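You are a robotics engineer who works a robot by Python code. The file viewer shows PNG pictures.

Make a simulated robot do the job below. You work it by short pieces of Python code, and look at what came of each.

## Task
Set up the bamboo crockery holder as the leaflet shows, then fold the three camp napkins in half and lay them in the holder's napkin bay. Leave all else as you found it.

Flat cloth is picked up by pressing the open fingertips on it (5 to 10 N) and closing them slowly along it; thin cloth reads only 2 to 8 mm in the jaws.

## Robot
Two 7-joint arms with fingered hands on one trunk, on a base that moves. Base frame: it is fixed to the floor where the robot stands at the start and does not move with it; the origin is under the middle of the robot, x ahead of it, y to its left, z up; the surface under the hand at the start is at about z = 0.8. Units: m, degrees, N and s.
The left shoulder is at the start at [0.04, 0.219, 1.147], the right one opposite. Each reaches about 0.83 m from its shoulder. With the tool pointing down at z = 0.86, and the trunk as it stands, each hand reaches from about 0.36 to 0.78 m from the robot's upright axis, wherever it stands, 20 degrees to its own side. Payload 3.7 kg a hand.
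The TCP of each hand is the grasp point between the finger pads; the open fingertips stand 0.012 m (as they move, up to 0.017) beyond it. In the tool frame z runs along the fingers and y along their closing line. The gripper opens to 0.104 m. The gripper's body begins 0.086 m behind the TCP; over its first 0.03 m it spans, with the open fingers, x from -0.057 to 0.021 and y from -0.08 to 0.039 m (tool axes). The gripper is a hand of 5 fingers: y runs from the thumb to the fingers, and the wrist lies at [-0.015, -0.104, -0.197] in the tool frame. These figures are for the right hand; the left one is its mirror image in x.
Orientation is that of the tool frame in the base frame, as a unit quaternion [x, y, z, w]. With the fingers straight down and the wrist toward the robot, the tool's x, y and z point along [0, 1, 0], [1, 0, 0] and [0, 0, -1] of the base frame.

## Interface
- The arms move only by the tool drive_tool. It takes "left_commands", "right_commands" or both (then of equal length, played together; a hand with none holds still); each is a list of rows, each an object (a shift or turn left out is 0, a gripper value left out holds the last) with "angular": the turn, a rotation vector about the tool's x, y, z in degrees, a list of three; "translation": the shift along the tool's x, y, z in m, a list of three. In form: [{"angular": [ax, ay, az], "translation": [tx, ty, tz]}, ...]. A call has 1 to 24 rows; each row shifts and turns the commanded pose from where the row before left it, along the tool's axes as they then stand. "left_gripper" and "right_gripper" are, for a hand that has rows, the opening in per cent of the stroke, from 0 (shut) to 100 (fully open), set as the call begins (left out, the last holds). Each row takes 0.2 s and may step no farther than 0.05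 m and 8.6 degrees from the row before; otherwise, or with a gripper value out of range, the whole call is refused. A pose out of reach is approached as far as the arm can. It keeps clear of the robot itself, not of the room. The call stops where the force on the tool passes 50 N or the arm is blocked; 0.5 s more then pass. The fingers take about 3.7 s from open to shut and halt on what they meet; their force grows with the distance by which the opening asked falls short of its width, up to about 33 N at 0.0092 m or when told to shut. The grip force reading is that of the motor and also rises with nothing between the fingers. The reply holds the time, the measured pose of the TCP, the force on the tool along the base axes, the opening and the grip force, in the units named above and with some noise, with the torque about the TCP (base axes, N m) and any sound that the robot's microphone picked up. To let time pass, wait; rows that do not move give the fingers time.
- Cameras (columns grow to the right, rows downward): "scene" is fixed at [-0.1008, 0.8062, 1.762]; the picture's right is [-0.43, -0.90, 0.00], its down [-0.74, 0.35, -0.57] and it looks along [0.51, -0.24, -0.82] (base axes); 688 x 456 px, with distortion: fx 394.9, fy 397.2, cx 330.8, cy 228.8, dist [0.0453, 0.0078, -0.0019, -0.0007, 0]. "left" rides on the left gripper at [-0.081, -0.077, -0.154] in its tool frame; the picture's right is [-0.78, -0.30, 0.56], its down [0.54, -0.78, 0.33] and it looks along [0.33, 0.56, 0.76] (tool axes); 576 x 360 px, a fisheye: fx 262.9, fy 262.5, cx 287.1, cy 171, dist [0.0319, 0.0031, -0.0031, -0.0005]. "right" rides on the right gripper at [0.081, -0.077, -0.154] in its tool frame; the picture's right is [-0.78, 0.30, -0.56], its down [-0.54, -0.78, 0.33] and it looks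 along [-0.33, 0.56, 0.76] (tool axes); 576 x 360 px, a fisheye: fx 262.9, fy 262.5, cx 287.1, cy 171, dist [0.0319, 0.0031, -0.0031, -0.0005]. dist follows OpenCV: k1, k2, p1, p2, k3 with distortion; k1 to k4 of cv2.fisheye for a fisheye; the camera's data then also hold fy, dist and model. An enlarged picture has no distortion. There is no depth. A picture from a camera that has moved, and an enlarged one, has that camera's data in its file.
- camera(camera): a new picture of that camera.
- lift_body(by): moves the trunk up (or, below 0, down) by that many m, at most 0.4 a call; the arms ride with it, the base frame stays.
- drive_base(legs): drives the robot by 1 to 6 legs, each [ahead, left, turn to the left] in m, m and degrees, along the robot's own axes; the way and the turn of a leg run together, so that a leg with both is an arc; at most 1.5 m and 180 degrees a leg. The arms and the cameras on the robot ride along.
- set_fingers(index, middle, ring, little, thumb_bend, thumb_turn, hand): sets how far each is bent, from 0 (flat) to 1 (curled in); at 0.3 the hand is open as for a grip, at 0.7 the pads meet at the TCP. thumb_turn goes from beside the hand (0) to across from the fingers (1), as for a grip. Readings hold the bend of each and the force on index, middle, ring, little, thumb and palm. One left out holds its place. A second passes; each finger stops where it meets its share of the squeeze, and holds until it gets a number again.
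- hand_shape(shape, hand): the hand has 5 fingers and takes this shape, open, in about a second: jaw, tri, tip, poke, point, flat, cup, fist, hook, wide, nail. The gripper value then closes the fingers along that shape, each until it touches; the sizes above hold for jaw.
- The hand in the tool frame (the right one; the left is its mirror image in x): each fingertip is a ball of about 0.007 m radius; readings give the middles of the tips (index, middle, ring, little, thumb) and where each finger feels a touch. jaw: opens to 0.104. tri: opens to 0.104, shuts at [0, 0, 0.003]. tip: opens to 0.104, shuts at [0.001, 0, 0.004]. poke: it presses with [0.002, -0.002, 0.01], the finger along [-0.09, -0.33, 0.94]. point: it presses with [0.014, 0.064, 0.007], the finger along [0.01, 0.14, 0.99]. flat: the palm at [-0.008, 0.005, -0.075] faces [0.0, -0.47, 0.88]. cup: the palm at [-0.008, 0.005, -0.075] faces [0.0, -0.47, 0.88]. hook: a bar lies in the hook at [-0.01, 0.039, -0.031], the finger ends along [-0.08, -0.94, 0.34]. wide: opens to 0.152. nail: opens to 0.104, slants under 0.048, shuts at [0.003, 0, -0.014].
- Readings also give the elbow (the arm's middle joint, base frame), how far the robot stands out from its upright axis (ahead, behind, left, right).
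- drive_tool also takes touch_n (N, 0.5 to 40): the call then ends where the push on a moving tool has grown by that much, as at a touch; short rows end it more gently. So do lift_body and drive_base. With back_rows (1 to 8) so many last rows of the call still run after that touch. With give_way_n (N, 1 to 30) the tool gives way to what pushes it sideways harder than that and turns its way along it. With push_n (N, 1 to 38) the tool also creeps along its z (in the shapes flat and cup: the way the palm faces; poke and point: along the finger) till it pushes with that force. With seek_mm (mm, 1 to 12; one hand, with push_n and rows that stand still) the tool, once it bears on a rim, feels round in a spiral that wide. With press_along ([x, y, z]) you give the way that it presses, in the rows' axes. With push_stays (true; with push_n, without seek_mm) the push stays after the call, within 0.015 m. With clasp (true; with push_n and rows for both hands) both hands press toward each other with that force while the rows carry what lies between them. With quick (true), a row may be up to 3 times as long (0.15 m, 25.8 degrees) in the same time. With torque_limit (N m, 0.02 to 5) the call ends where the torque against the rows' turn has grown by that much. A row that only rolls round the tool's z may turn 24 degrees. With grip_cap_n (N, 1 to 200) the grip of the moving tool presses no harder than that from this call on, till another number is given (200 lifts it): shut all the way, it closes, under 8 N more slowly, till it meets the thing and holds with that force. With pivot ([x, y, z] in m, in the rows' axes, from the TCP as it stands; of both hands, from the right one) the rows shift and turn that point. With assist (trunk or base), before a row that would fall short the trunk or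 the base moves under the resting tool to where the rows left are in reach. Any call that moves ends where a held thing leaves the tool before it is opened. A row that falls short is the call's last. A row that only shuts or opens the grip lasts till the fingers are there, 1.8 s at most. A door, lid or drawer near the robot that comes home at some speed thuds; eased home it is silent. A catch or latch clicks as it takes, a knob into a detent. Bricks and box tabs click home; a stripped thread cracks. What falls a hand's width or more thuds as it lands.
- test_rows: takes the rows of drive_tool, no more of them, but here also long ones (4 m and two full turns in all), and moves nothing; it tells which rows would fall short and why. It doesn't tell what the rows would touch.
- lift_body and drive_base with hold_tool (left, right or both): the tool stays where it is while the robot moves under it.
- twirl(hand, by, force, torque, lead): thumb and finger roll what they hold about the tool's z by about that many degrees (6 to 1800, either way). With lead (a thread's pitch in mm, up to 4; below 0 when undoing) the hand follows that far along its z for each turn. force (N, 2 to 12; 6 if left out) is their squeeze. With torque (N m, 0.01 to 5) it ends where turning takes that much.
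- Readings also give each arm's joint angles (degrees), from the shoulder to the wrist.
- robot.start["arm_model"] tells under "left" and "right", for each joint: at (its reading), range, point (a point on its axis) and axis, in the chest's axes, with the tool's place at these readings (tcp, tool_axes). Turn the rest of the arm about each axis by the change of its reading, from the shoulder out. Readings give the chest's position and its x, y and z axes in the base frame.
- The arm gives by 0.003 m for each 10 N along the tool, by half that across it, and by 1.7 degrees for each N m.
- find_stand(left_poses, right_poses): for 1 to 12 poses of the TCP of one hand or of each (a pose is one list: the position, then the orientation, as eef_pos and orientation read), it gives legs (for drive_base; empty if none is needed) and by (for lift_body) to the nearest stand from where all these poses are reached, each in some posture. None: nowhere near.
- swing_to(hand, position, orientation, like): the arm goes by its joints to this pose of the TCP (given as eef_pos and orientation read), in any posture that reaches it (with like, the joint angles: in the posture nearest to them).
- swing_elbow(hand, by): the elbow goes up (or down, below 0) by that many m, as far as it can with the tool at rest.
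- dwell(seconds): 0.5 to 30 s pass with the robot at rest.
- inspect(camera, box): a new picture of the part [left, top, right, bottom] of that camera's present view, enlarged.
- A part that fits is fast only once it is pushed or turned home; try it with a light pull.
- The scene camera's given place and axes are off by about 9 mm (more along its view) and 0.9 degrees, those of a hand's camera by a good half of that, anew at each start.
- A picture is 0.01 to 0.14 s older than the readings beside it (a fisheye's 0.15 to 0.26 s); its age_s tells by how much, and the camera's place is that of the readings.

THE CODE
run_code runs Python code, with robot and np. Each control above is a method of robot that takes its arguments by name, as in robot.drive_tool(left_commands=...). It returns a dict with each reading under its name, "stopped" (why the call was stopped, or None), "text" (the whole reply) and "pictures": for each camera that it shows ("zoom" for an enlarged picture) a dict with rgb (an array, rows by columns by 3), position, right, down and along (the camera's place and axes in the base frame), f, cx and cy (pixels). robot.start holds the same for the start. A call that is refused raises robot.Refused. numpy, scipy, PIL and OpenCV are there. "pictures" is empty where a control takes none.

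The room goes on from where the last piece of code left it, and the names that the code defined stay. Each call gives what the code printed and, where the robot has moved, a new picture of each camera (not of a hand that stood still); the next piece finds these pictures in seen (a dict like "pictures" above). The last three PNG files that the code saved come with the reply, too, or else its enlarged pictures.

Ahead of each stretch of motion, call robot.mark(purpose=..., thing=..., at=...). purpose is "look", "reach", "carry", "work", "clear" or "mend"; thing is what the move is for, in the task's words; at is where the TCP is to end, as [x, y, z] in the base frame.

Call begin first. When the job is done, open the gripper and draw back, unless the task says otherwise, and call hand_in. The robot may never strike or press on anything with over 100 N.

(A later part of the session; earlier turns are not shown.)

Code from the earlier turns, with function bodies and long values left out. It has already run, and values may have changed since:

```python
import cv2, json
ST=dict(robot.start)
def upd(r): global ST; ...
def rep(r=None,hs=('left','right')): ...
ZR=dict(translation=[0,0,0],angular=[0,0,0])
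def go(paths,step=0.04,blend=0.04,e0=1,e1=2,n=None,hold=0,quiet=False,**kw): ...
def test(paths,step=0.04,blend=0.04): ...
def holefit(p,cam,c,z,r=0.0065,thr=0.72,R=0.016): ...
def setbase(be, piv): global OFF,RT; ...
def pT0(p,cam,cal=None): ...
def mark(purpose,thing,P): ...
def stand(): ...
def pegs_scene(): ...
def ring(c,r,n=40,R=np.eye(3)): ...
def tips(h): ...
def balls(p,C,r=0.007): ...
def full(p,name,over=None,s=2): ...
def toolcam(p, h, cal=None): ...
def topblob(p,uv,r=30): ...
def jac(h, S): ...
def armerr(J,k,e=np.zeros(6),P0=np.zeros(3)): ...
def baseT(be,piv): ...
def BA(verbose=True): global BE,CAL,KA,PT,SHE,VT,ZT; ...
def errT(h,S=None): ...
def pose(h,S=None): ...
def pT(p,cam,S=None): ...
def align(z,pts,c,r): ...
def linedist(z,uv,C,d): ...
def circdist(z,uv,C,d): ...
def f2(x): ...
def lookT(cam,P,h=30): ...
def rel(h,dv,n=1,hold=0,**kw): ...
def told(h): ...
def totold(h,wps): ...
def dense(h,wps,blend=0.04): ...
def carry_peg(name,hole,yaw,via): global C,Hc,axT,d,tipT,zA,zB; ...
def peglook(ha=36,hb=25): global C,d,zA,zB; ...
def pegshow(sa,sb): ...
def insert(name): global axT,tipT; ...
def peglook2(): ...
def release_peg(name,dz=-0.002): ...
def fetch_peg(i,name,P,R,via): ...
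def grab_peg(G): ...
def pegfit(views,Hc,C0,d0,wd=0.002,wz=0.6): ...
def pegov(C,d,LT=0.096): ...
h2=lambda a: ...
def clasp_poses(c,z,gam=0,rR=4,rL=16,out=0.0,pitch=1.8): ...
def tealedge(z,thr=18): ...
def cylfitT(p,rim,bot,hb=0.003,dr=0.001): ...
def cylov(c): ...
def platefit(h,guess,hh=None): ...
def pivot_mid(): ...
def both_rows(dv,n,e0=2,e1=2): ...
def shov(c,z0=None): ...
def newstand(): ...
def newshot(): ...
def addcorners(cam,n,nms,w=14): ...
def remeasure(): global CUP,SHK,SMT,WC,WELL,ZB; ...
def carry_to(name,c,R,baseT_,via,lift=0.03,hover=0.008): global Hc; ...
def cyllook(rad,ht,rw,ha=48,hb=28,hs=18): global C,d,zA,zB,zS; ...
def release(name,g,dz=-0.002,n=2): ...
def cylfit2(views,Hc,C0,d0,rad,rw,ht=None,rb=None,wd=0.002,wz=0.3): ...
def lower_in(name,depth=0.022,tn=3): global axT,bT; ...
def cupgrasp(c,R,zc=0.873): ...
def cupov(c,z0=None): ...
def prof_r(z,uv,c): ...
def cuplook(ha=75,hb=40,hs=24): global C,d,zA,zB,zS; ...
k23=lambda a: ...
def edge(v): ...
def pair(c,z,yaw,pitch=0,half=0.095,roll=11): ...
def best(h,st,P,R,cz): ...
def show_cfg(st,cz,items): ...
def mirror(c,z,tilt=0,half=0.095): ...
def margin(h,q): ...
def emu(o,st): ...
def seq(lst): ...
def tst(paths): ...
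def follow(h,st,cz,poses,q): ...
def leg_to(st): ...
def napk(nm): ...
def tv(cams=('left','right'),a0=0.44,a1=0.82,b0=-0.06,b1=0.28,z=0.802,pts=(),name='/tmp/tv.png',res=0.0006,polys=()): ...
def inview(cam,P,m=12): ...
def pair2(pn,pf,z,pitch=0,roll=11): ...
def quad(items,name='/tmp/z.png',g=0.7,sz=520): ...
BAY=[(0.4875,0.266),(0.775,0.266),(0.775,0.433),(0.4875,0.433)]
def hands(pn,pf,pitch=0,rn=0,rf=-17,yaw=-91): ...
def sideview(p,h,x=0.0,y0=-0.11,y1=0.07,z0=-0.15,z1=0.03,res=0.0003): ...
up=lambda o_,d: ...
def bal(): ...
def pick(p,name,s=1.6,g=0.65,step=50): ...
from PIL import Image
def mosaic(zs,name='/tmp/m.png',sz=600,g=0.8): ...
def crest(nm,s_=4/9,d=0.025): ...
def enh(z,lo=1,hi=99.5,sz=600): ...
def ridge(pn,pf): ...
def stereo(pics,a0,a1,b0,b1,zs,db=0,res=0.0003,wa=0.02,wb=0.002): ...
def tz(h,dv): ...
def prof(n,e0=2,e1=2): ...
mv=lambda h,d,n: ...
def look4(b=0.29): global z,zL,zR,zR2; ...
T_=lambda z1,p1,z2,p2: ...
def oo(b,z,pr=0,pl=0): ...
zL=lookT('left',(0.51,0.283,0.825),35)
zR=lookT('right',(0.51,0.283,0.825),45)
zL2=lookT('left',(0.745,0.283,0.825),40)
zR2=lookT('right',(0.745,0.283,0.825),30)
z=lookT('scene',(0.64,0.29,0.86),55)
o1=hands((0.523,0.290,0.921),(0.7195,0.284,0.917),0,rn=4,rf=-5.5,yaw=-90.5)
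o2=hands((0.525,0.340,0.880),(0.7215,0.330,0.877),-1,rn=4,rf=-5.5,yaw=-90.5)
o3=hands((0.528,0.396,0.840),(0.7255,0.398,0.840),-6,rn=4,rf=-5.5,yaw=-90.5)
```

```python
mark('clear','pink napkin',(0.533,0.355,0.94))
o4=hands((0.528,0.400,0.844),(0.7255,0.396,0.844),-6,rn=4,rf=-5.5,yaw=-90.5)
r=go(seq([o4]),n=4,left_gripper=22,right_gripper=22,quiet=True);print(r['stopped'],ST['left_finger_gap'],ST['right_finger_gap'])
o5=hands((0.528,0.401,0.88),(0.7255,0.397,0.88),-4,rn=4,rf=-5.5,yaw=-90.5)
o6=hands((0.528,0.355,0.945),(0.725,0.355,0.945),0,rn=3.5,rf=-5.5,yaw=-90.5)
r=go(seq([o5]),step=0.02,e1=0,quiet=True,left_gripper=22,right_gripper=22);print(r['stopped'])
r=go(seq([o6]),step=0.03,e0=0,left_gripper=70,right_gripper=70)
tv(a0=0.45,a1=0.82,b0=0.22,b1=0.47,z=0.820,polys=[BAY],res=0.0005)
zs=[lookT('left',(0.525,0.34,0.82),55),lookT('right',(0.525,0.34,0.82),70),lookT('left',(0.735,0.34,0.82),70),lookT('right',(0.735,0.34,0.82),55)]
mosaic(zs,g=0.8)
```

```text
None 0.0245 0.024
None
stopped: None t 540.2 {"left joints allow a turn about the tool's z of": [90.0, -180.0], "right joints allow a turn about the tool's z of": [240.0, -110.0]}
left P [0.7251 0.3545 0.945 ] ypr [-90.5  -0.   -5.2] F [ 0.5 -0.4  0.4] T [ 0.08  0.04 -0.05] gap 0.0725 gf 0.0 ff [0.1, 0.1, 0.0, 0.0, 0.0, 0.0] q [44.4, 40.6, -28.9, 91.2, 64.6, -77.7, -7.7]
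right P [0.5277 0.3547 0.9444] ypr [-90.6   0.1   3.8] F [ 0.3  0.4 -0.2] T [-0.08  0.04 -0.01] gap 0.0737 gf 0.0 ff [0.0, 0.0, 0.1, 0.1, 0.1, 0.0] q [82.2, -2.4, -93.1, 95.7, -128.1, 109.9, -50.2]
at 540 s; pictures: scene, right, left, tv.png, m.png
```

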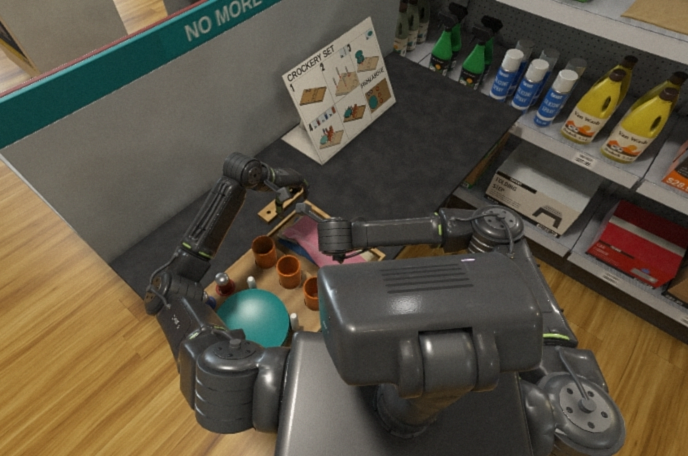

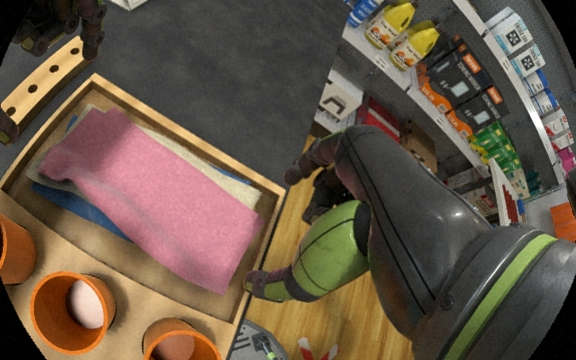

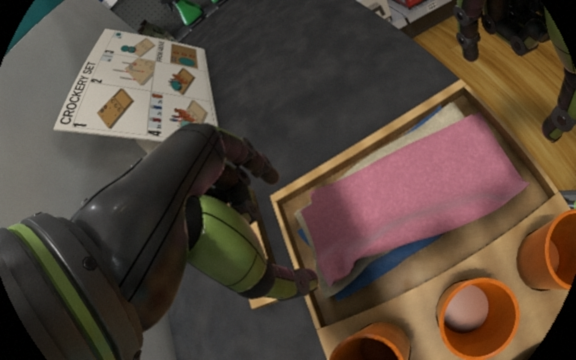

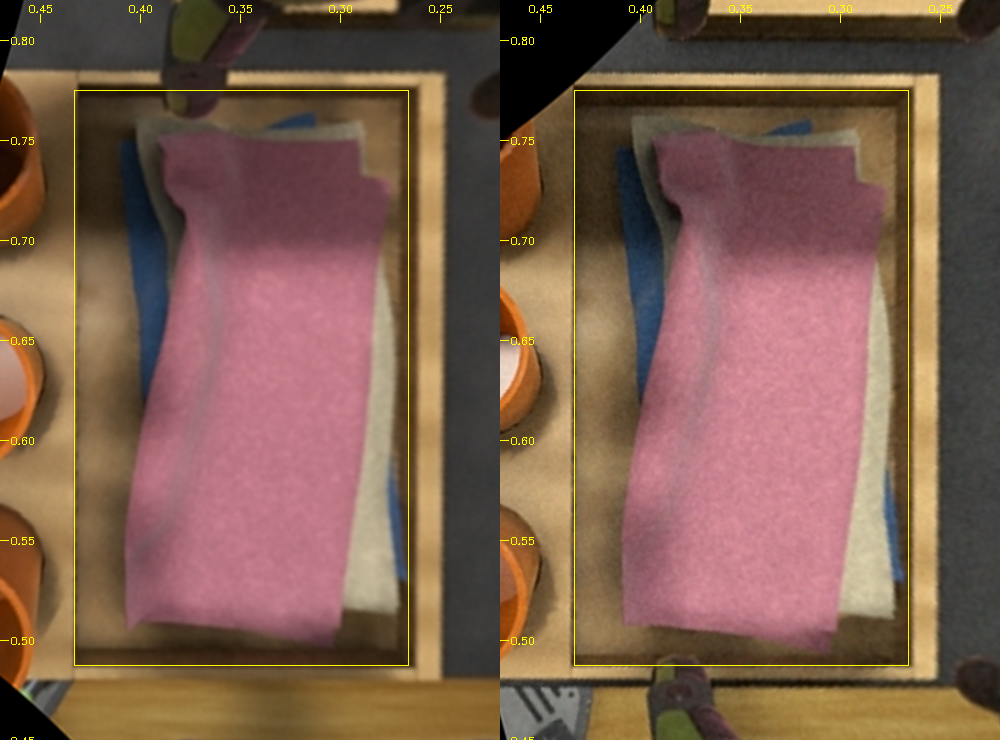

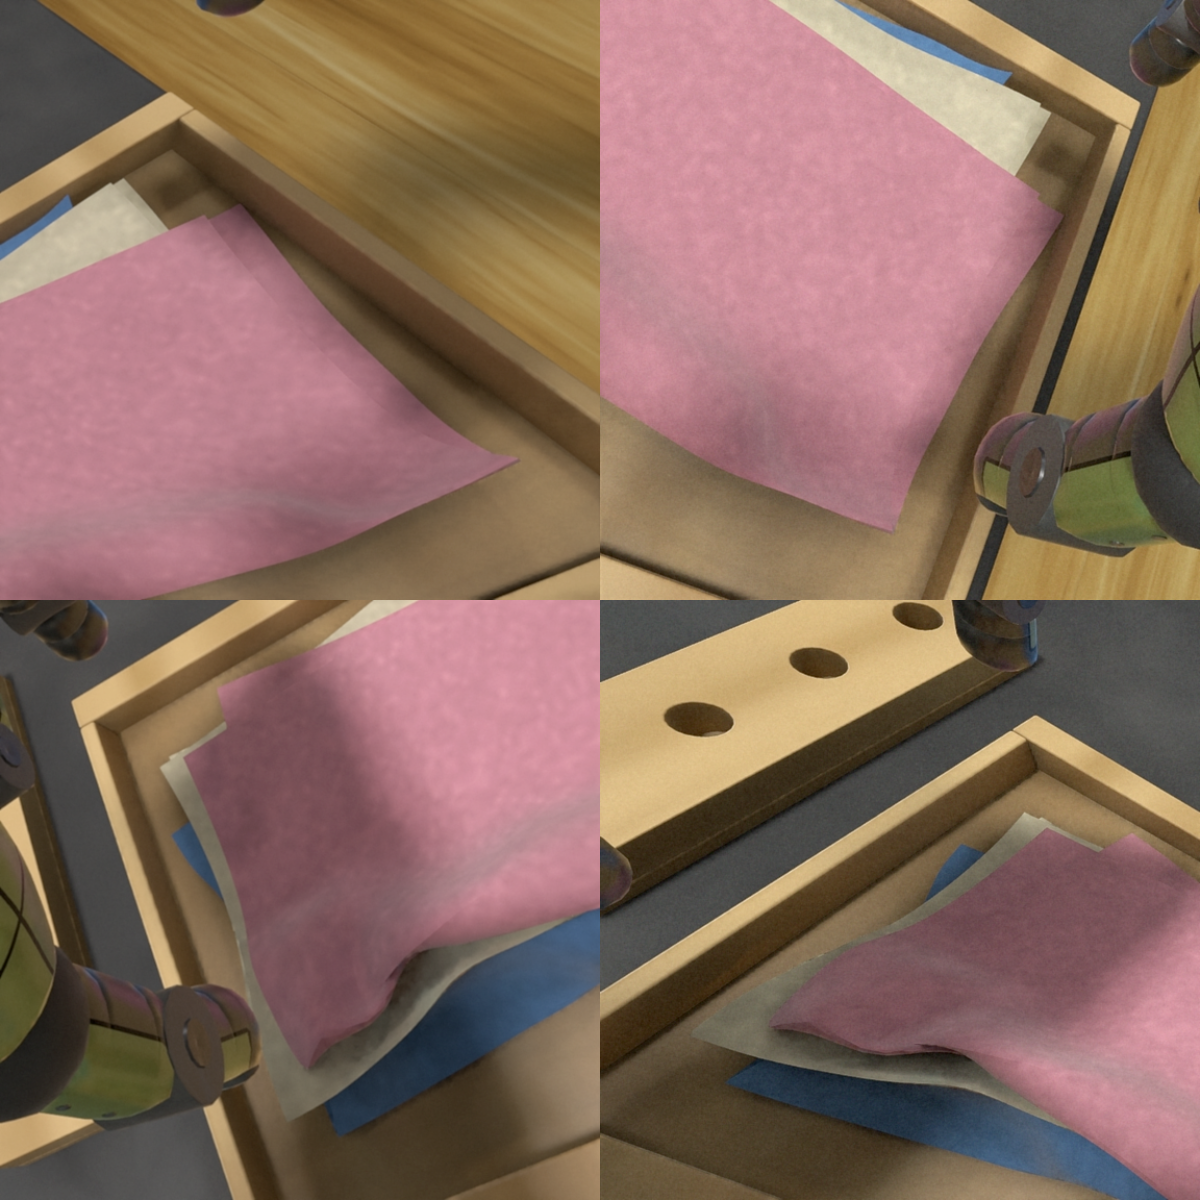

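```python
s=576/600
for nm,a_,b_ in (('near fold',(zs[0],(519,460)),(zs[1],(294,531))),('near up',(zs[0],(204,216)),(zs[1],(440,192))),('near low',(zs[0],(240,205)),(zs[1],(462,215))),('floor corner',(zs[0],(173,150)),(zs[1],(492,138))),
   ('far fold',(zs[2],(310,468)),(zs[3],(171,427))),('far up',(zs[2],(184,158)),(zs[3],(446,227))),('far low',(zs[2],(217,89)),(zs[3],(537,232))),('dent',(zs[2],(403,360)),(zs[3],(332,446))),('beige fold',(zs[2],(286,521)),(zs[3],(92,433))),('floor far',(zs[2],(121,133)),(zs[3],(438,171)))):
    X,e=T_(a_[0],a_[1],b_[0],b_[1]);print(nm,X.round(4),np.round(e,4))
pp=(lookT('left',(0.64,0.345,0.825),110),lookT('right',(0.64,0.345,0.825),110))
zs_=np.arange(0.80,0.84,0.0007);sc=[]
for db in np.arange(-0.004,0.0041,0.0005):
    S=stereo(pp,0.58,0.64,0.30,0.33,zs_,db,wb=0.01);m=S.mean((1,2));sc.append((round(db,4),round(float(m.max()),2),round(zs_[m.argmax()],4)))
db=max(sc,key=lambda t:t[1]);print(db)
def hprof2(pp,a0,a1,b0,b1,As,db,z0=0.80,z1=0.855):
    zs_=np.arange(z0,z1,0.0004);S=stereo(pp,a0,a1,b0,b1,zs_,db,res=0.0004,wa=0.016,wb=0.004);out=[]
    for a in As:
        im=(np.clip(S[::-1,int((a1-a)/0.0004),:]/0.8,0,1)*255).astype(np.uint8);im=cv2.applyColorMap(cv2.resize(im,None,fx=2,fy=2),cv2.COLORMAP_VIRIDIS)[:,:,::-1].copy()
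        for b in np.arange(np.ceil(b0/.02)*.02,b1,.02): x=int((b1-b)/0.0004*2);cv2.putText(im,'%.2f'%b,(x-18,14),0,0.4,(255,255,255),1)
        for z in (0.81,0.82,0.83,0.84,0.85): y=int((zs_[-1]-z)/0.0004*2);cv2.line(im,(0,y),(8,y),(255,255,255),1);cv2.putText(im,'%.2f'%z,(10,y+4),0,0.4,(255,255,255),1)
        out.append(im)
    Image.fromarray(np.vstack(out)).save('/tmp/p.png')
hprof2(pp,0.53,0.73,0.26,0.43,(0.56,0.62,0.67,0.705),db[0])
```

```text
near fold [0.5075 0.4081 0.8244] [0.0004 0.0004]
near up [0.4976 0.2946 0.8034] [0.0001 0.0001]
near low [0.486  0.2969 0.8009] [0.0004 0.0004]
floor corner [0.4866 0.2655 0.8039] [0.0007 0.0007]
far fold [0.748  0.3944 0.8237] [0.0006 0.0006]
far up [0.7541 0.2866 0.8073] [0.0005 0.0005]
far low [0.7362 0.2625 0.7956] [0.0002 0.0002]
dent [0.7085 0.3835 0.8404] [0.0013 0.0013]
beige fold [0.7616 0.4032 0.8191] [0.0006 0.0006]
floor far [0.7741 0.2642 0.8045] [0.0008 0.0008]
(np.float64(-0.0015), 0.74, np.float64(0.8042))
at 540 s; pictures: p.png
```

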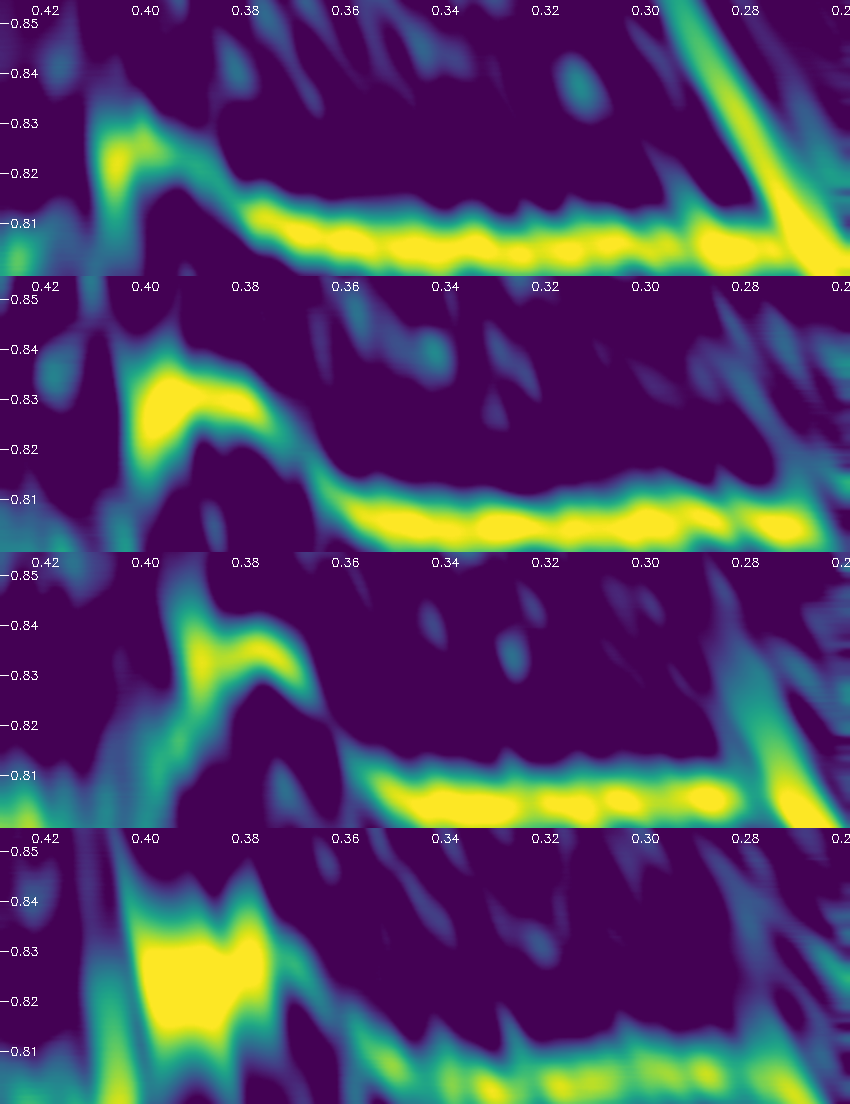

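```python
mark('work','napkin stack: pat the folds flat',(0.675,0.388,0.826))
L=lambda a,b,z,p=-4:hands((0,0,0),(a,b,z),p,rf=-4,yaw=-90.5)['left']
Rr=hands((0.45,0.35,0.97),(0,0,0),0,rn=6,yaw=-90.5)['right']
pth={'left':[L(0.70,0.352,0.90,-2),L(0.675,0.358,0.858)],'right':[Rr]}
test(pth);test({'left':[L(0.60,0.39,0.826)],'right':[hands((0.40,0.35,0.99),(0,0,0),0,rn=8,yaw=-90.5)['right']]})
```

```text
5 every row is in reach
left fingertips at the last pose, as now bent (base frame): [[0.479, 0.572, 0.85], [0.472, 0.616, 0.904], [0.486, 0.626, 0.912], [0.495, 0.632, 0.917], [0.442, 0.651, 0.857]]
right fingertips at the last pose, as now bent (base frame): [[0.274, 0.471, 0.967], [0.242, 0.508, 1.018], [0.225, 0.503, 1.025], [0.214, 0.499, 1.03], [0.237, 0.551, 0.969]]
6 every row is in reach
left fingertips at the last pose, as now bent (base frame): [[0.398, 0.568, 0.818], [0.39, 0.613, 0.871], [0.404, 0.622, 0.879], [0.414, 0.629, 0.885], [0.361, 0.648, 0.825]]
right fingertips at the last pose, as now bent (base frame): [[0.229, 0.45, 0.987], [0.196, 0.486, 1.037], [0.178, 0.481, 1.044], [0.167, 0.477, 1.048], [0.192, 0.53, 0.989]]
at 540 s; pictures: scene
```

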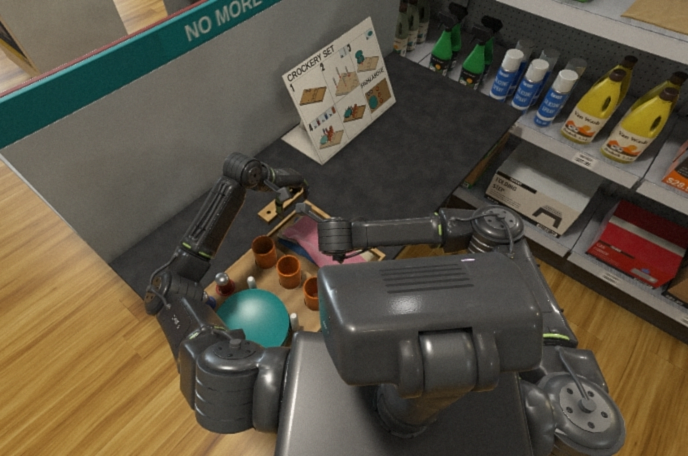

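```python
Rr=hands((0.41,0.35,0.98),(0,0,0),0,rn=8,yaw=-90.5)['right']
r=go({'left':[L(0.70,0.352,0.91,-2),L(0.675,0.358,0.858)],'right':[Rr]},n=11,left_gripper=8,right_gripper=100,quiet=True);rep(r)
if ST['left_finger_gap']<0.014:
    r=go({'left':[L(0.675,0.378,0.838),L(0.675,0.388,0.823)]},step=0.005,blend=0.005,e0=0,e1=0,touch_n=2.5);print(tips('left')[[0,4]].round(4))
    P=pose('left')[0]
    r=go({'left':[L(0.675,P[1],0.845),L(0.625,0.362,0.862)]},step=0.02,blend=0.008,quiet=True)
tv(a0=0.45,a1=0.82,b0=0.22,b1=0.47,z=0.818,polys=[BAY],res=0.0005)
quad([('right',(0.66,0.36,0.82),55),('scene',(0.64,0.35,0.82),45)],g=0.8,sz=600)
```

```text
stopped: None t 542.8 {"left joints allow a turn about the tool's z of": [110.0, -90.0], "right joints allow a turn about the tool's z of": [240.0, -110.0]}
left P [0.6751 0.357  0.858 ] ypr [-90.2  -3.6  -3.9] F [ 0.1 -0.2  0.5] T [ 0.04  0.   -0.01] gap 0.0079 gf 0.2 ff [0.1, 0.1, 0.1, 0.0, 0.1, 0.0] q [36.3, 38.1, -35.3, 94.7, 55.4, -71.1, -2.3]
right P [0.4106 0.3501 0.9807] ypr [-90.2  -0.3   8. ] F [ 0.5  0.4 -0.3] T [-0.06  0.06 -0.03] gap 0.0919 gf 0.1 ff [0.0, 0.0, 0.1, 0.0, 0.0, 0.1] q [102.6, 12.9, -105.2, 127.2, -112.4, 100.6, -28.8]
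stopped: stopped in row 10 (left hand): the force on the tool changed by as much as was asked; the commanded pose now lies on the row's line, as far along as the tool got t 545.8 {"left joints allow a turn about the tool's z of": [150.0, -120.0], 'stopped in row 10 (left hand)': "the force on the tool changed by as much as was asked; the commanded pose now lies on the row's line, as far along as the tool got"}
left P [0.6743 0.3869 0.8249] ypr [-90.2  -4.   -4.2] F [ 0.4 -0.4  0.9] T [ 0.05  0.03 -0.03] gap 0.0106 gf 0.0 ff [0.1, 0.1, 0.1, 0.0, 0.1, 0.0] q [29.8, 41.3, -34.5, 96.6, 55.7, -66.7, -3.7]
[[0.673  0.3757 0.8202]
 [0.6744 0.399  0.8238]]
at 550 s; pictures: scene, right, left, tv.png, z.png
```

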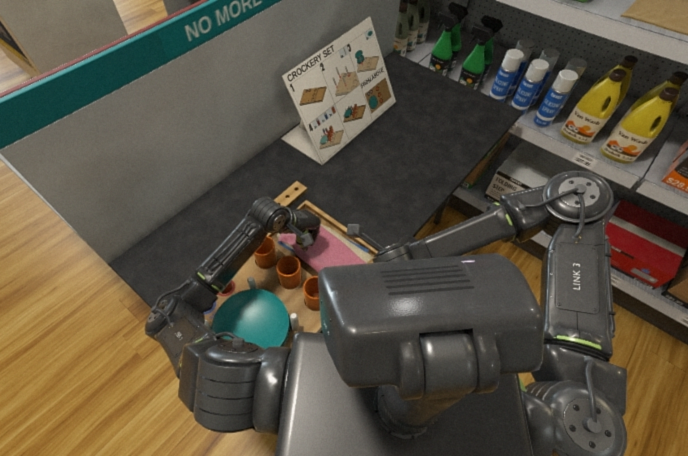

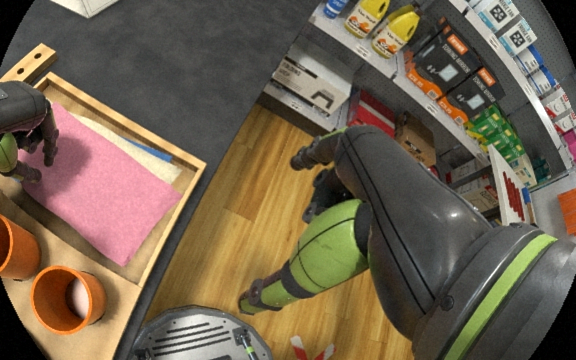

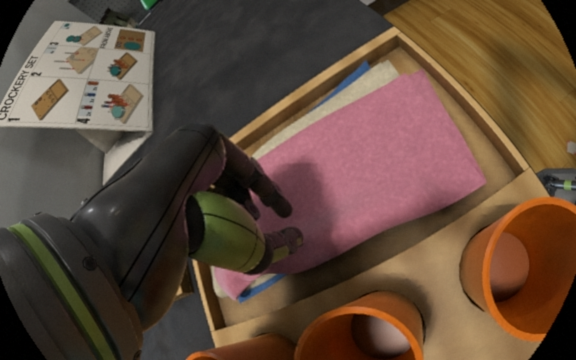

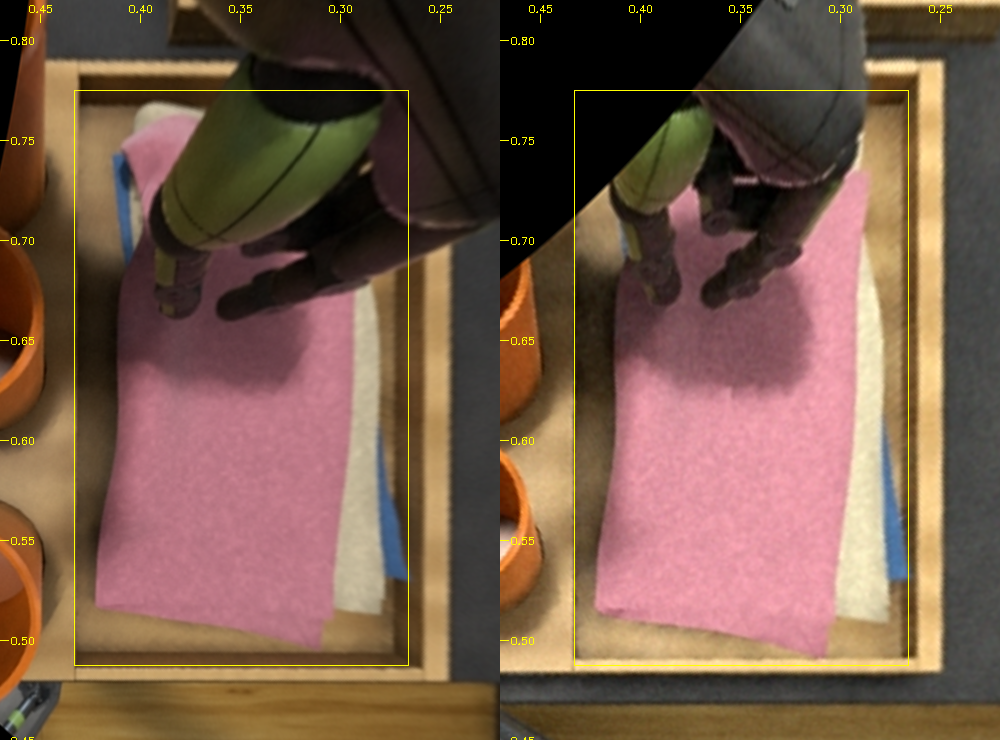

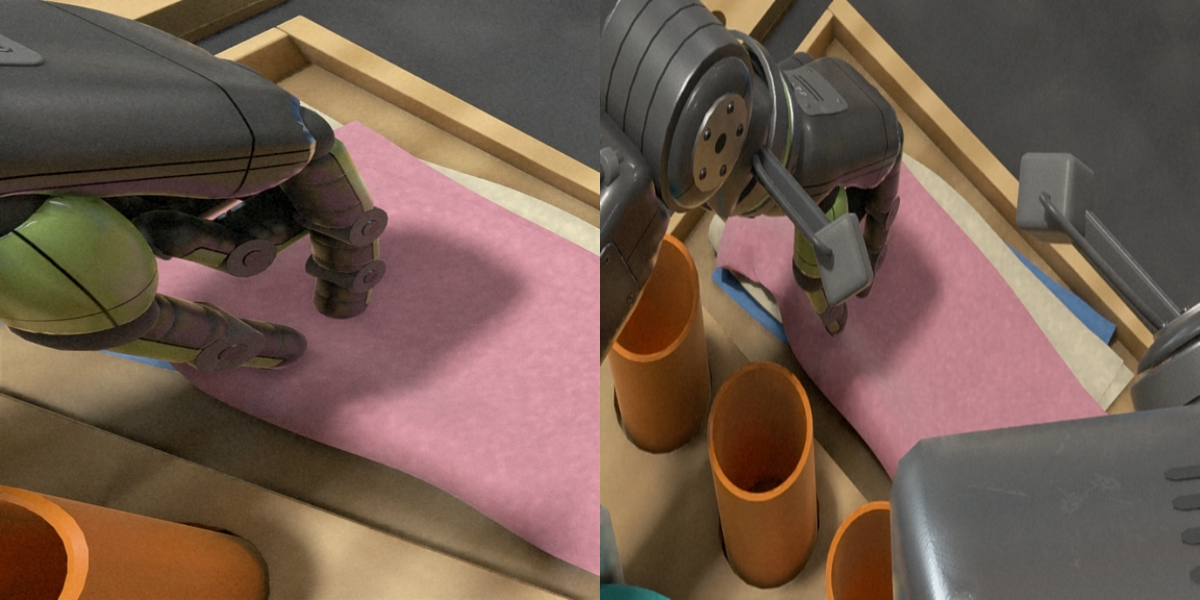

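```python
rep(r);print(r['text'][:300]);print(tips('left')[[0,4]].round(4))
pp=(lookT('left',(0.60,0.35,0.82),120),lookT('right',(0.60,0.35,0.82),70))
zs_=np.arange(0.795,0.84,0.0007);sc=[]
for db in np.arange(-0.005,0.0051,0.0005):
    S=stereo(pp,0.56,0.61,0.31,0.34,zs_,db,wb=0.01);m=S.mean((1,2));sc.append((round(db,4),round(float(m.max()),2),round(zs_[m.argmax()],4)))
db=max(sc,key=lambda t:t[1]);print(db)
hprof2(pp,0.51,0.68,0.26,0.44,(0.535,0.57,0.61,0.645),db[0])
```

```text
stopped: stopped in row 3 (left hand): the held thing left the tool; the commanded pose is now the measured one t 547.0 {"left joints allow a turn about the tool's z of": [160.0, -80.0], 'stopped in row 3 (left hand)': 'the held thing left the tool; the commanded pose is now the measured one'}
left P [0.6577 0.3782 0.8517] ypr [-90.7  -4.3  -3.9] F [ 0.3 -0.3  0.3] T [ 0.06  0.03 -0.03] gap 0.0084 gf 0.1 ff [0.1, 0.0, 0.1, 0.1, 0.0, 0.1] q [32.5, 40.4, -35.1, 100.4, 54.6, -71.1, 0.2]
right P [0.4106 0.3497 0.9808] ypr [-90.4   0.1   8.3] F [ 0.4  0.4 -0.3] T [-0.06  0.05 -0.03] gap 0.0919 gf 0.1 ff [0.0, 0.0, 0.0, 0.0, 0.0, 0.1] q [102.6, 12.8, -105.3, 127.3, -112.7, 100.8, -28.5]
time_s: 547.0
left_eef_pos: [0.4369, 0.6227, 0.8511]
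left_orientation: [0.976, 0.214, -0.039, -0.031]
left_contact_force: [0.4, -0.2, 0.3]
left_ft_torque: [0.04, 0.05, -0.03]
left_finger_gap: 0.0084
left_finger_force: 0.1
left_shape: tip
left_bend: [0.67, 0.94, 0.95, 0.97, 0.67, 1.0]
left_finger for
[[0.6563 0.3671 0.847 ]
 [0.6579 0.3904 0.8506]]
(np.float64(-0.0), 0.79, np.float64(0.8132))
at 553 s; pictures: p.png
```

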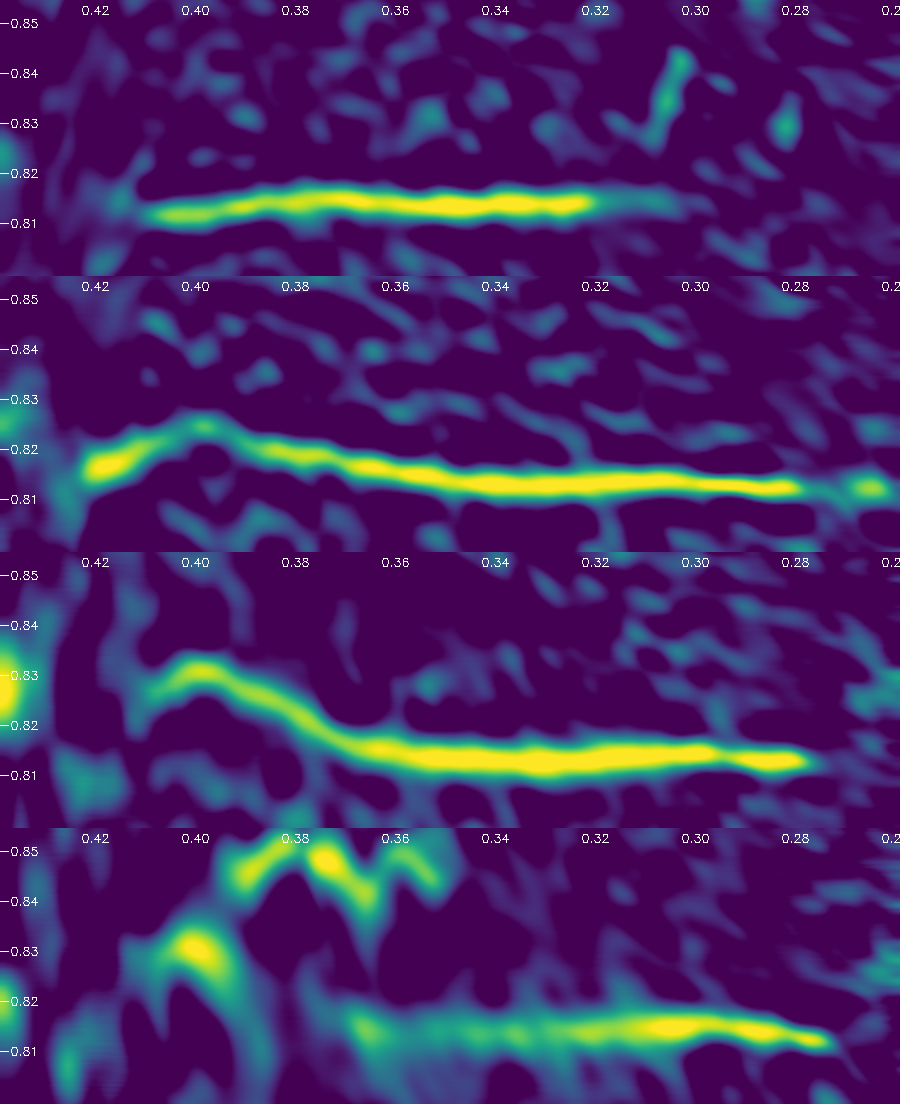

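```python
zA=lookT('left',(0.52,0.285,0.815),30);zB=lookT('right',(0.52,0.285,0.815),25);mosaic([zA,zB],g=0.8)
Rr2=hands((0.40,0.22,0.98),(0,0,0),0,rn=8,yaw=-90.5)['right']
test({'left':[L(0.60,0.345,0.865),L(0.545,0.335,0.845),L(0.545,0.335,0.825)],'right':[Rr2]})
```

```text
6 every row is in reach
left fingertips at the last pose, as now bent (base frame): [[0.356, 0.525, 0.819], [0.363, 0.541, 0.87], [0.378, 0.55, 0.877], [0.388, 0.556, 0.883], [0.348, 0.547, 0.821]]
right fingertips at the last pose, as now bent (base frame): [[0.291, 0.32, 0.979], [0.251, 0.369, 1.026], [0.234, 0.364, 1.033], [0.222, 0.36, 1.037], [0.241, 0.426, 0.98]]
at 557 s; pictures: scene, m.png
```

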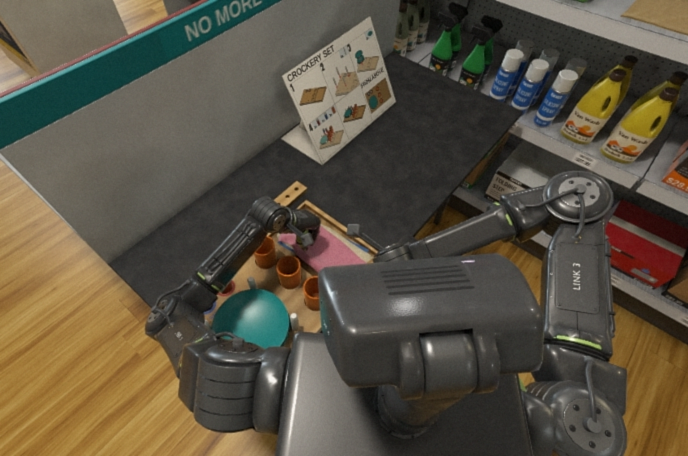

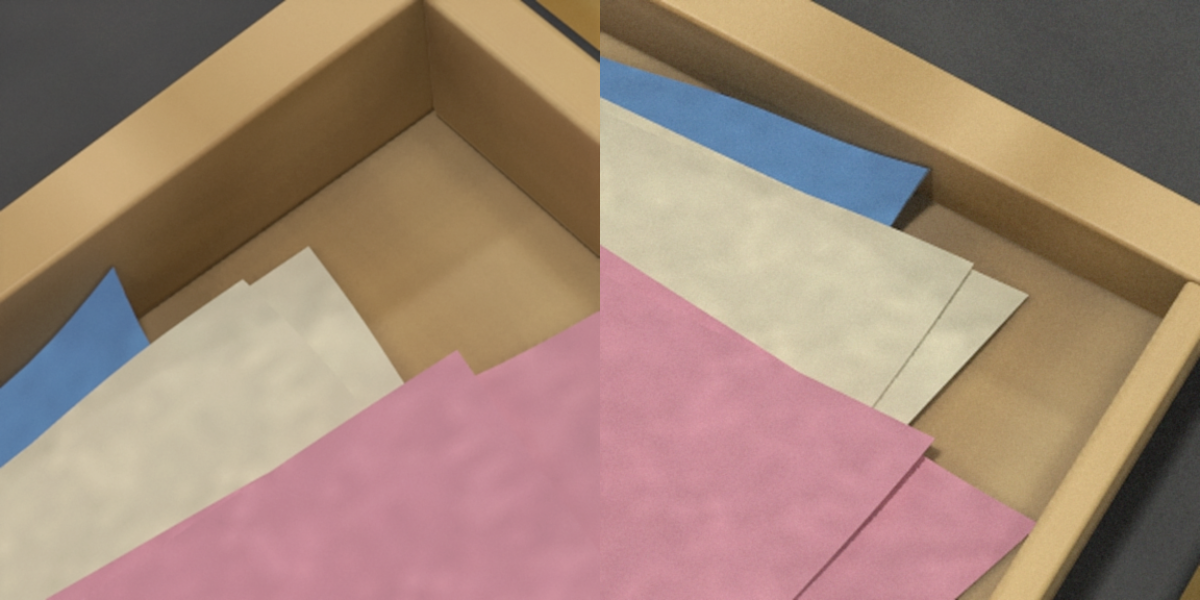

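```python
for nm,p1,p2 in (('blue low',(113,267),(331,169)),('beige up',(242,279),(374,265)),('beige low',(308,247),(428,294)),('pink up',(458,351),(334,440)),('floor',(434,109),(560,318))):
    print(nm,T_(zA,p1,zB,p2)[0].round(4),np.round(T_(zA,p1,zB,p2)[1],4))
```

```text
blue low [0.5293 0.2658 0.8185] [0. 0.]
beige up [0.5176 0.2732 0.8115] [0.0001 0.0001]
beige low [0.5091 0.2723 0.8085] [0.0001 0.0001]
pink up [0.508  0.3016 0.8141] [0.0001 0.0001]
floor [0.4902 0.2674 0.8107] [0.0007 0.0007]
at 557 s; pictures: none, as the robot has not moved
```

```python
mark('clear','napkin stack',(0.63,0.35,1.0))
pth={'left':[L(0.655,0.372,0.90,-3),L(0.63,0.35,1.0,0)]}
r=go(pth,step=0.025,left_gripper=100)
if r['stopped']: r=go({'left':[L(0.63,0.35,1.0,0)]},step=0.025,left_gripper=100)
tv(a0=0.45,a1=0.82,b0=0.22,b1=0.47,z=0.814,polys=[BAY],res=0.0005)
zA=lookT('left',(0.735,0.34,0.82),55);zB=lookT('right',(0.735,0.34,0.82),40);mosaic([zA,zB],g=0.8)
```

```text
stopped: None t 559.9 {"left joints allow a turn about the tool's z of": [170.0, -160.0]}
left P [0.6302 0.3505 0.9999] ypr [-90.6  -0.1  -4.3] F [ 0.3 -0.3  0.4] T [ 0.04  0.05 -0.03] gap 0.0986 gf 0.1 ff [0.0, 0.0, 0.0, 0.0, 0.1, 0.0] q [48.3, 37.2, -32.3, 108.5, 59.9, -87.4, 11.3]
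at 563 s; pictures: scene, left, tv.png, m.png
```

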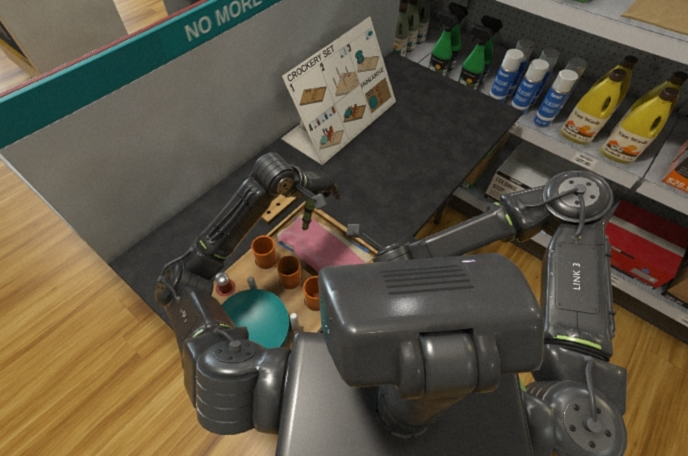

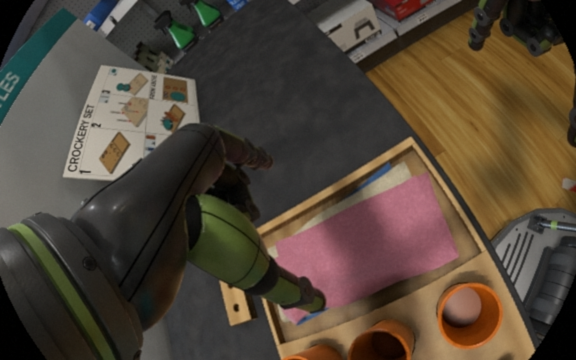

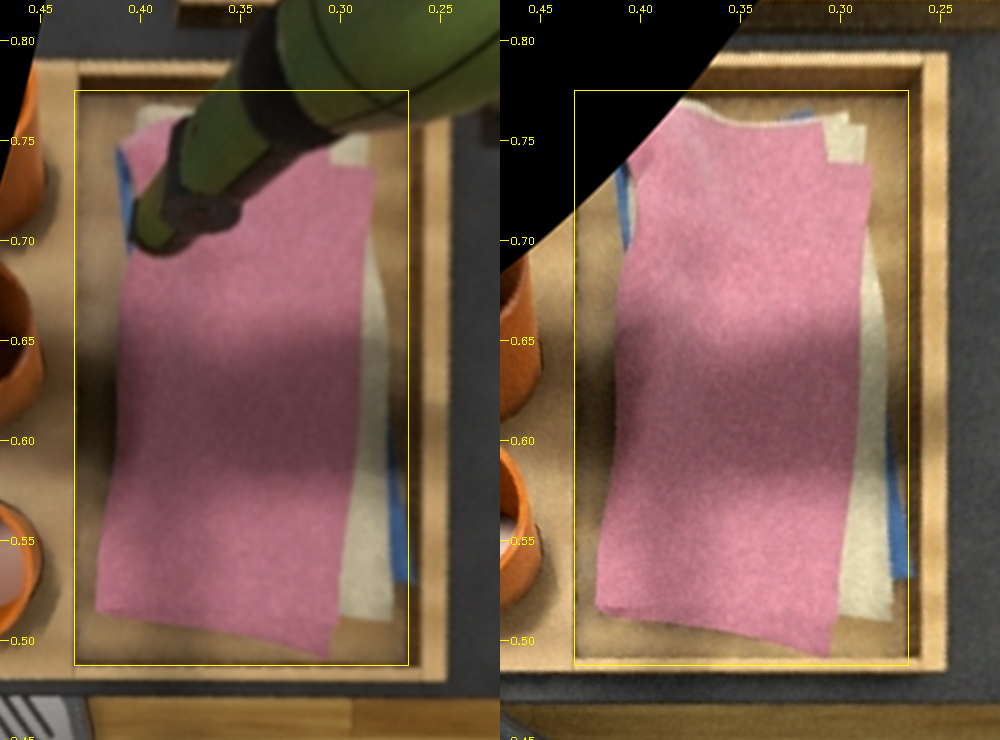

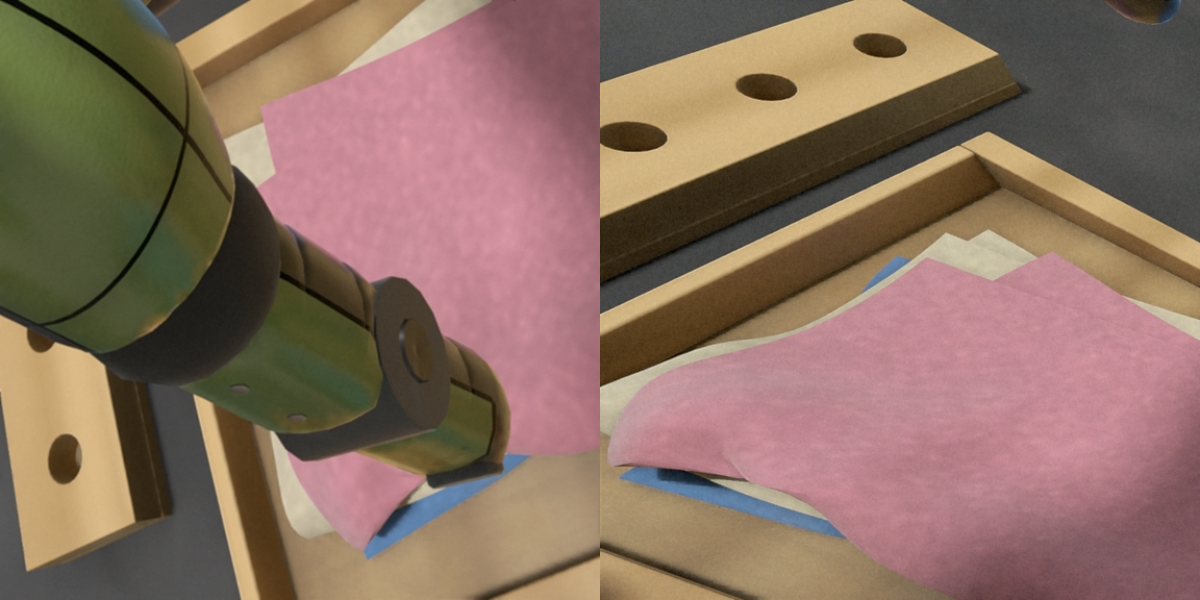

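```python
mark('mend','pink napkin: square the stack against the bay wall',(0.727,0.322,0.825))
oA=hands((0.50,0.35,0.93),(0.70,0.35,0.94),-2,rn=5,rf=-5.5,yaw=-90.5)
oM=hands((0.540,0.347,0.86),(0.727,0.352,0.86),-3,rn=4,rf=-5.5,yaw=-90.5)
oB=hands((0.540,0.347,0.831),(0.727,0.352,0.831),-3,rn=4,rf=-5.5,yaw=-90.5)
test(seq([oA,oM,oB]))
r=go(seq([oA,oM,oB]),n=17,e1=4,hold=1,left_gripper=13,right_gripper=13)
print([tips(h)[[0,4]].round(4).tolist() for h in ('left','right')])
if not r['stopped'] and max(ST['left_finger_gap'],ST['right_finger_gap'])<0.02:
    dz={h:dict(translation=tz(h,(0,0,-0.005)),angular=[0,0,0]) for h in ('left','right')}
    r=upd(robot.drive_tool(left_commands=[dz['left']]+[ZR]*4,right_commands=[dz['right']]+[ZR]*4,push_n=2.5));rep(r)
    print([tips(h)[[0,4]].round(4).tolist() for h in ('left','right')])
```

```text
7 every row is in reach
left fingertips at the last pose, as now bent (base frame): [[0.536, 0.575, 0.826], [0.522, 0.635, 0.877], [0.536, 0.644, 0.884], [0.547, 0.65, 0.89], [0.486, 0.682, 0.832]]
right fingertips at the last pose, as now bent (base frame): [[0.363, 0.494, 0.826], [0.328, 0.542, 0.879], [0.311, 0.537, 0.886], [0.3, 0.533, 0.892], [0.314, 0.6, 0.834]]
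stopped: None t 567.3 {"left joints allow a turn about the tool's z of": [60.0, -130.0], "right joints allow a turn about the tool's z of": [60.0, -110.0]}
left P [0.7282 0.3516 0.8312] ypr [-90.2  -2.6  -5.3] F [ 0.3 -0.3  0.5] T [ 0.05  0.03 -0.03] gap 0.013 gf 0.0 ff [0.0, 0.1, 0.1, 0.1, 0.1, 0.0] q [37.7, 36.8, -33.1, 80.7, 60.9, -66.3, -15.1]
right P [0.539  0.3471 0.8305] ypr [-90.7  -3.    3.7] F [-0.   0.4 -0.2] T [-0.07 -0.    0.01] gap 0.0132 gf 0.0 ff [0.1, 0.1, 0.1, 0.0, 0.0, 0.1] q [69.9, -3.2, -98.6, 84.1, -138.4, 98.3, -52.8]
[[[0.7271, 0.339, 0.8269], [0.7277, 0.3673, 0.8288]], [[0.5393, 0.3334, 0.8264], [0.5398, 0.3622, 0.8285]]]
stopped: None t 568.9 {'left_mean force': [0.67, 0.0, 1.6], 'right_mean force': [-0.7, -0.03, 3.27], "left joints allow a turn about the tool's z of": [60.0, -140.0], "right joints allow a turn about the tool's z of": [60.0, -110.0]}
left P [0.7272 0.3516 0.8244] ypr [-90.2  -2.5  -5.2] F [ 0.9 -0.6  2.5] T [ 0.07  0.02 -0.04] gap 0.0132 gf 0.1 ff [0.0, 0.0, 0.1, 0.1, 0.1, 0.0] q [37.2, 36.4, -33.2, 80.0, 60.7, -65.4, -15.7]
right P [0.539  0.3466 0.8245] ypr [-90.8  -2.7   3.7] F [-0.9  0.2  3.6] T [-0.15  0.01 -0.01] gap 0.0142 gf 0.1 ff [0.0, 0.0, 0.0, 0.0, 0.0, 0.0] q [69.5, -3.5, -99.3, 83.2, -138.9, 97.5, -52.6]
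[[[0.727, 0.3395, 0.8209], [0.7267, 0.3673, 0.8219]], [[0.5396, 0.3334, 0.8205], [0.539, 0.3607, 0.8228]]]
at 569 s; pictures: scene, right, left
```

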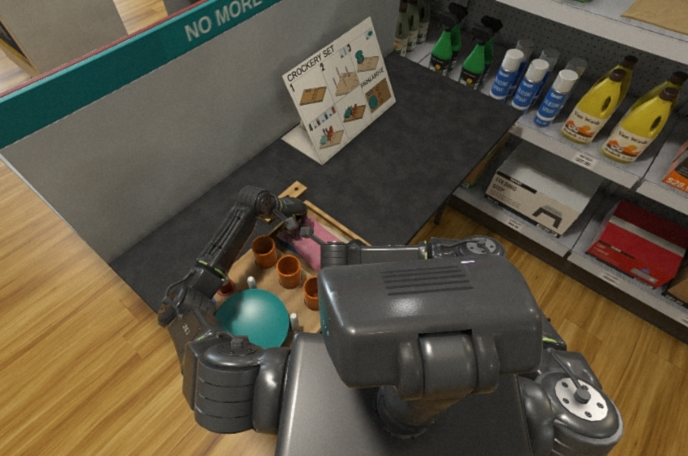

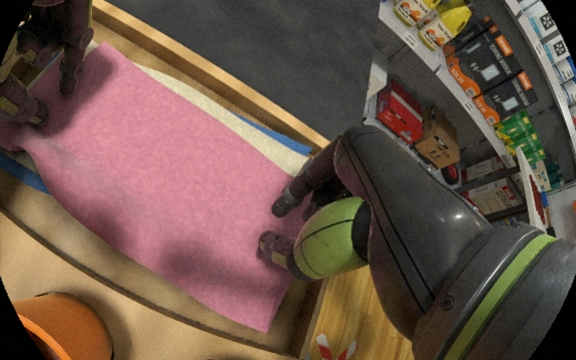

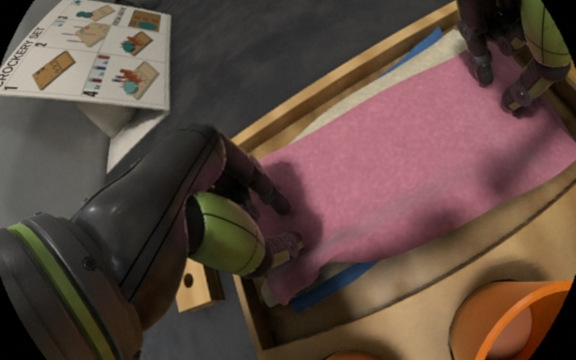

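```python
r=upd(robot.drive_tool(left_commands=mv('left',(-0.001,-0.022,-0.0004),5),right_commands=mv('right',(0,-0.003,0),5)));rep(r)
tv(a0=0.45,a1=0.82,b0=0.22,b1=0.47,z=0.814,polys=[BAY],res=0.0005)
zA=lookT('right',(0.735,0.29,0.815),30);zB=lookT('left',(0.53,0.28,0.815),35);mosaic([zA,zB],g=0.8)
```

```text
stopped: None t 570.4 {"left joints allow a turn about the tool's z of": [60.0, -140.0], "right joints allow a turn about the tool's z of": [60.0, -110.0]}
left P [0.727  0.3293 0.8241] ypr [-90.2  -2.4  -5.2] F [0.8 0.3 2.8] T [ 0.02  0.05 -0.03] gap 0.013 gf 0.1 ff [0.0, 0.1, 0.0, 0.1, 0.0, 0.1] q [40.3, 33.1, -34.4, 75.3, 59.6, -65.3, -16.4]
right P [0.5392 0.3446 0.8235] ypr [-90.7  -3.    3.8] F [0.2 1.2 2. ] T [-0.09  0.01  0.  ] gap 0.0125 gf 0.1 ff [0.1, 0.1, 0.1, 0.1, 0.0, 0.1] q [69.5, -3.2, -99.3, 83.1, -138.8, 97.1, -52.9]
at 571 s; pictures: scene, left, tv.png, m.png
```

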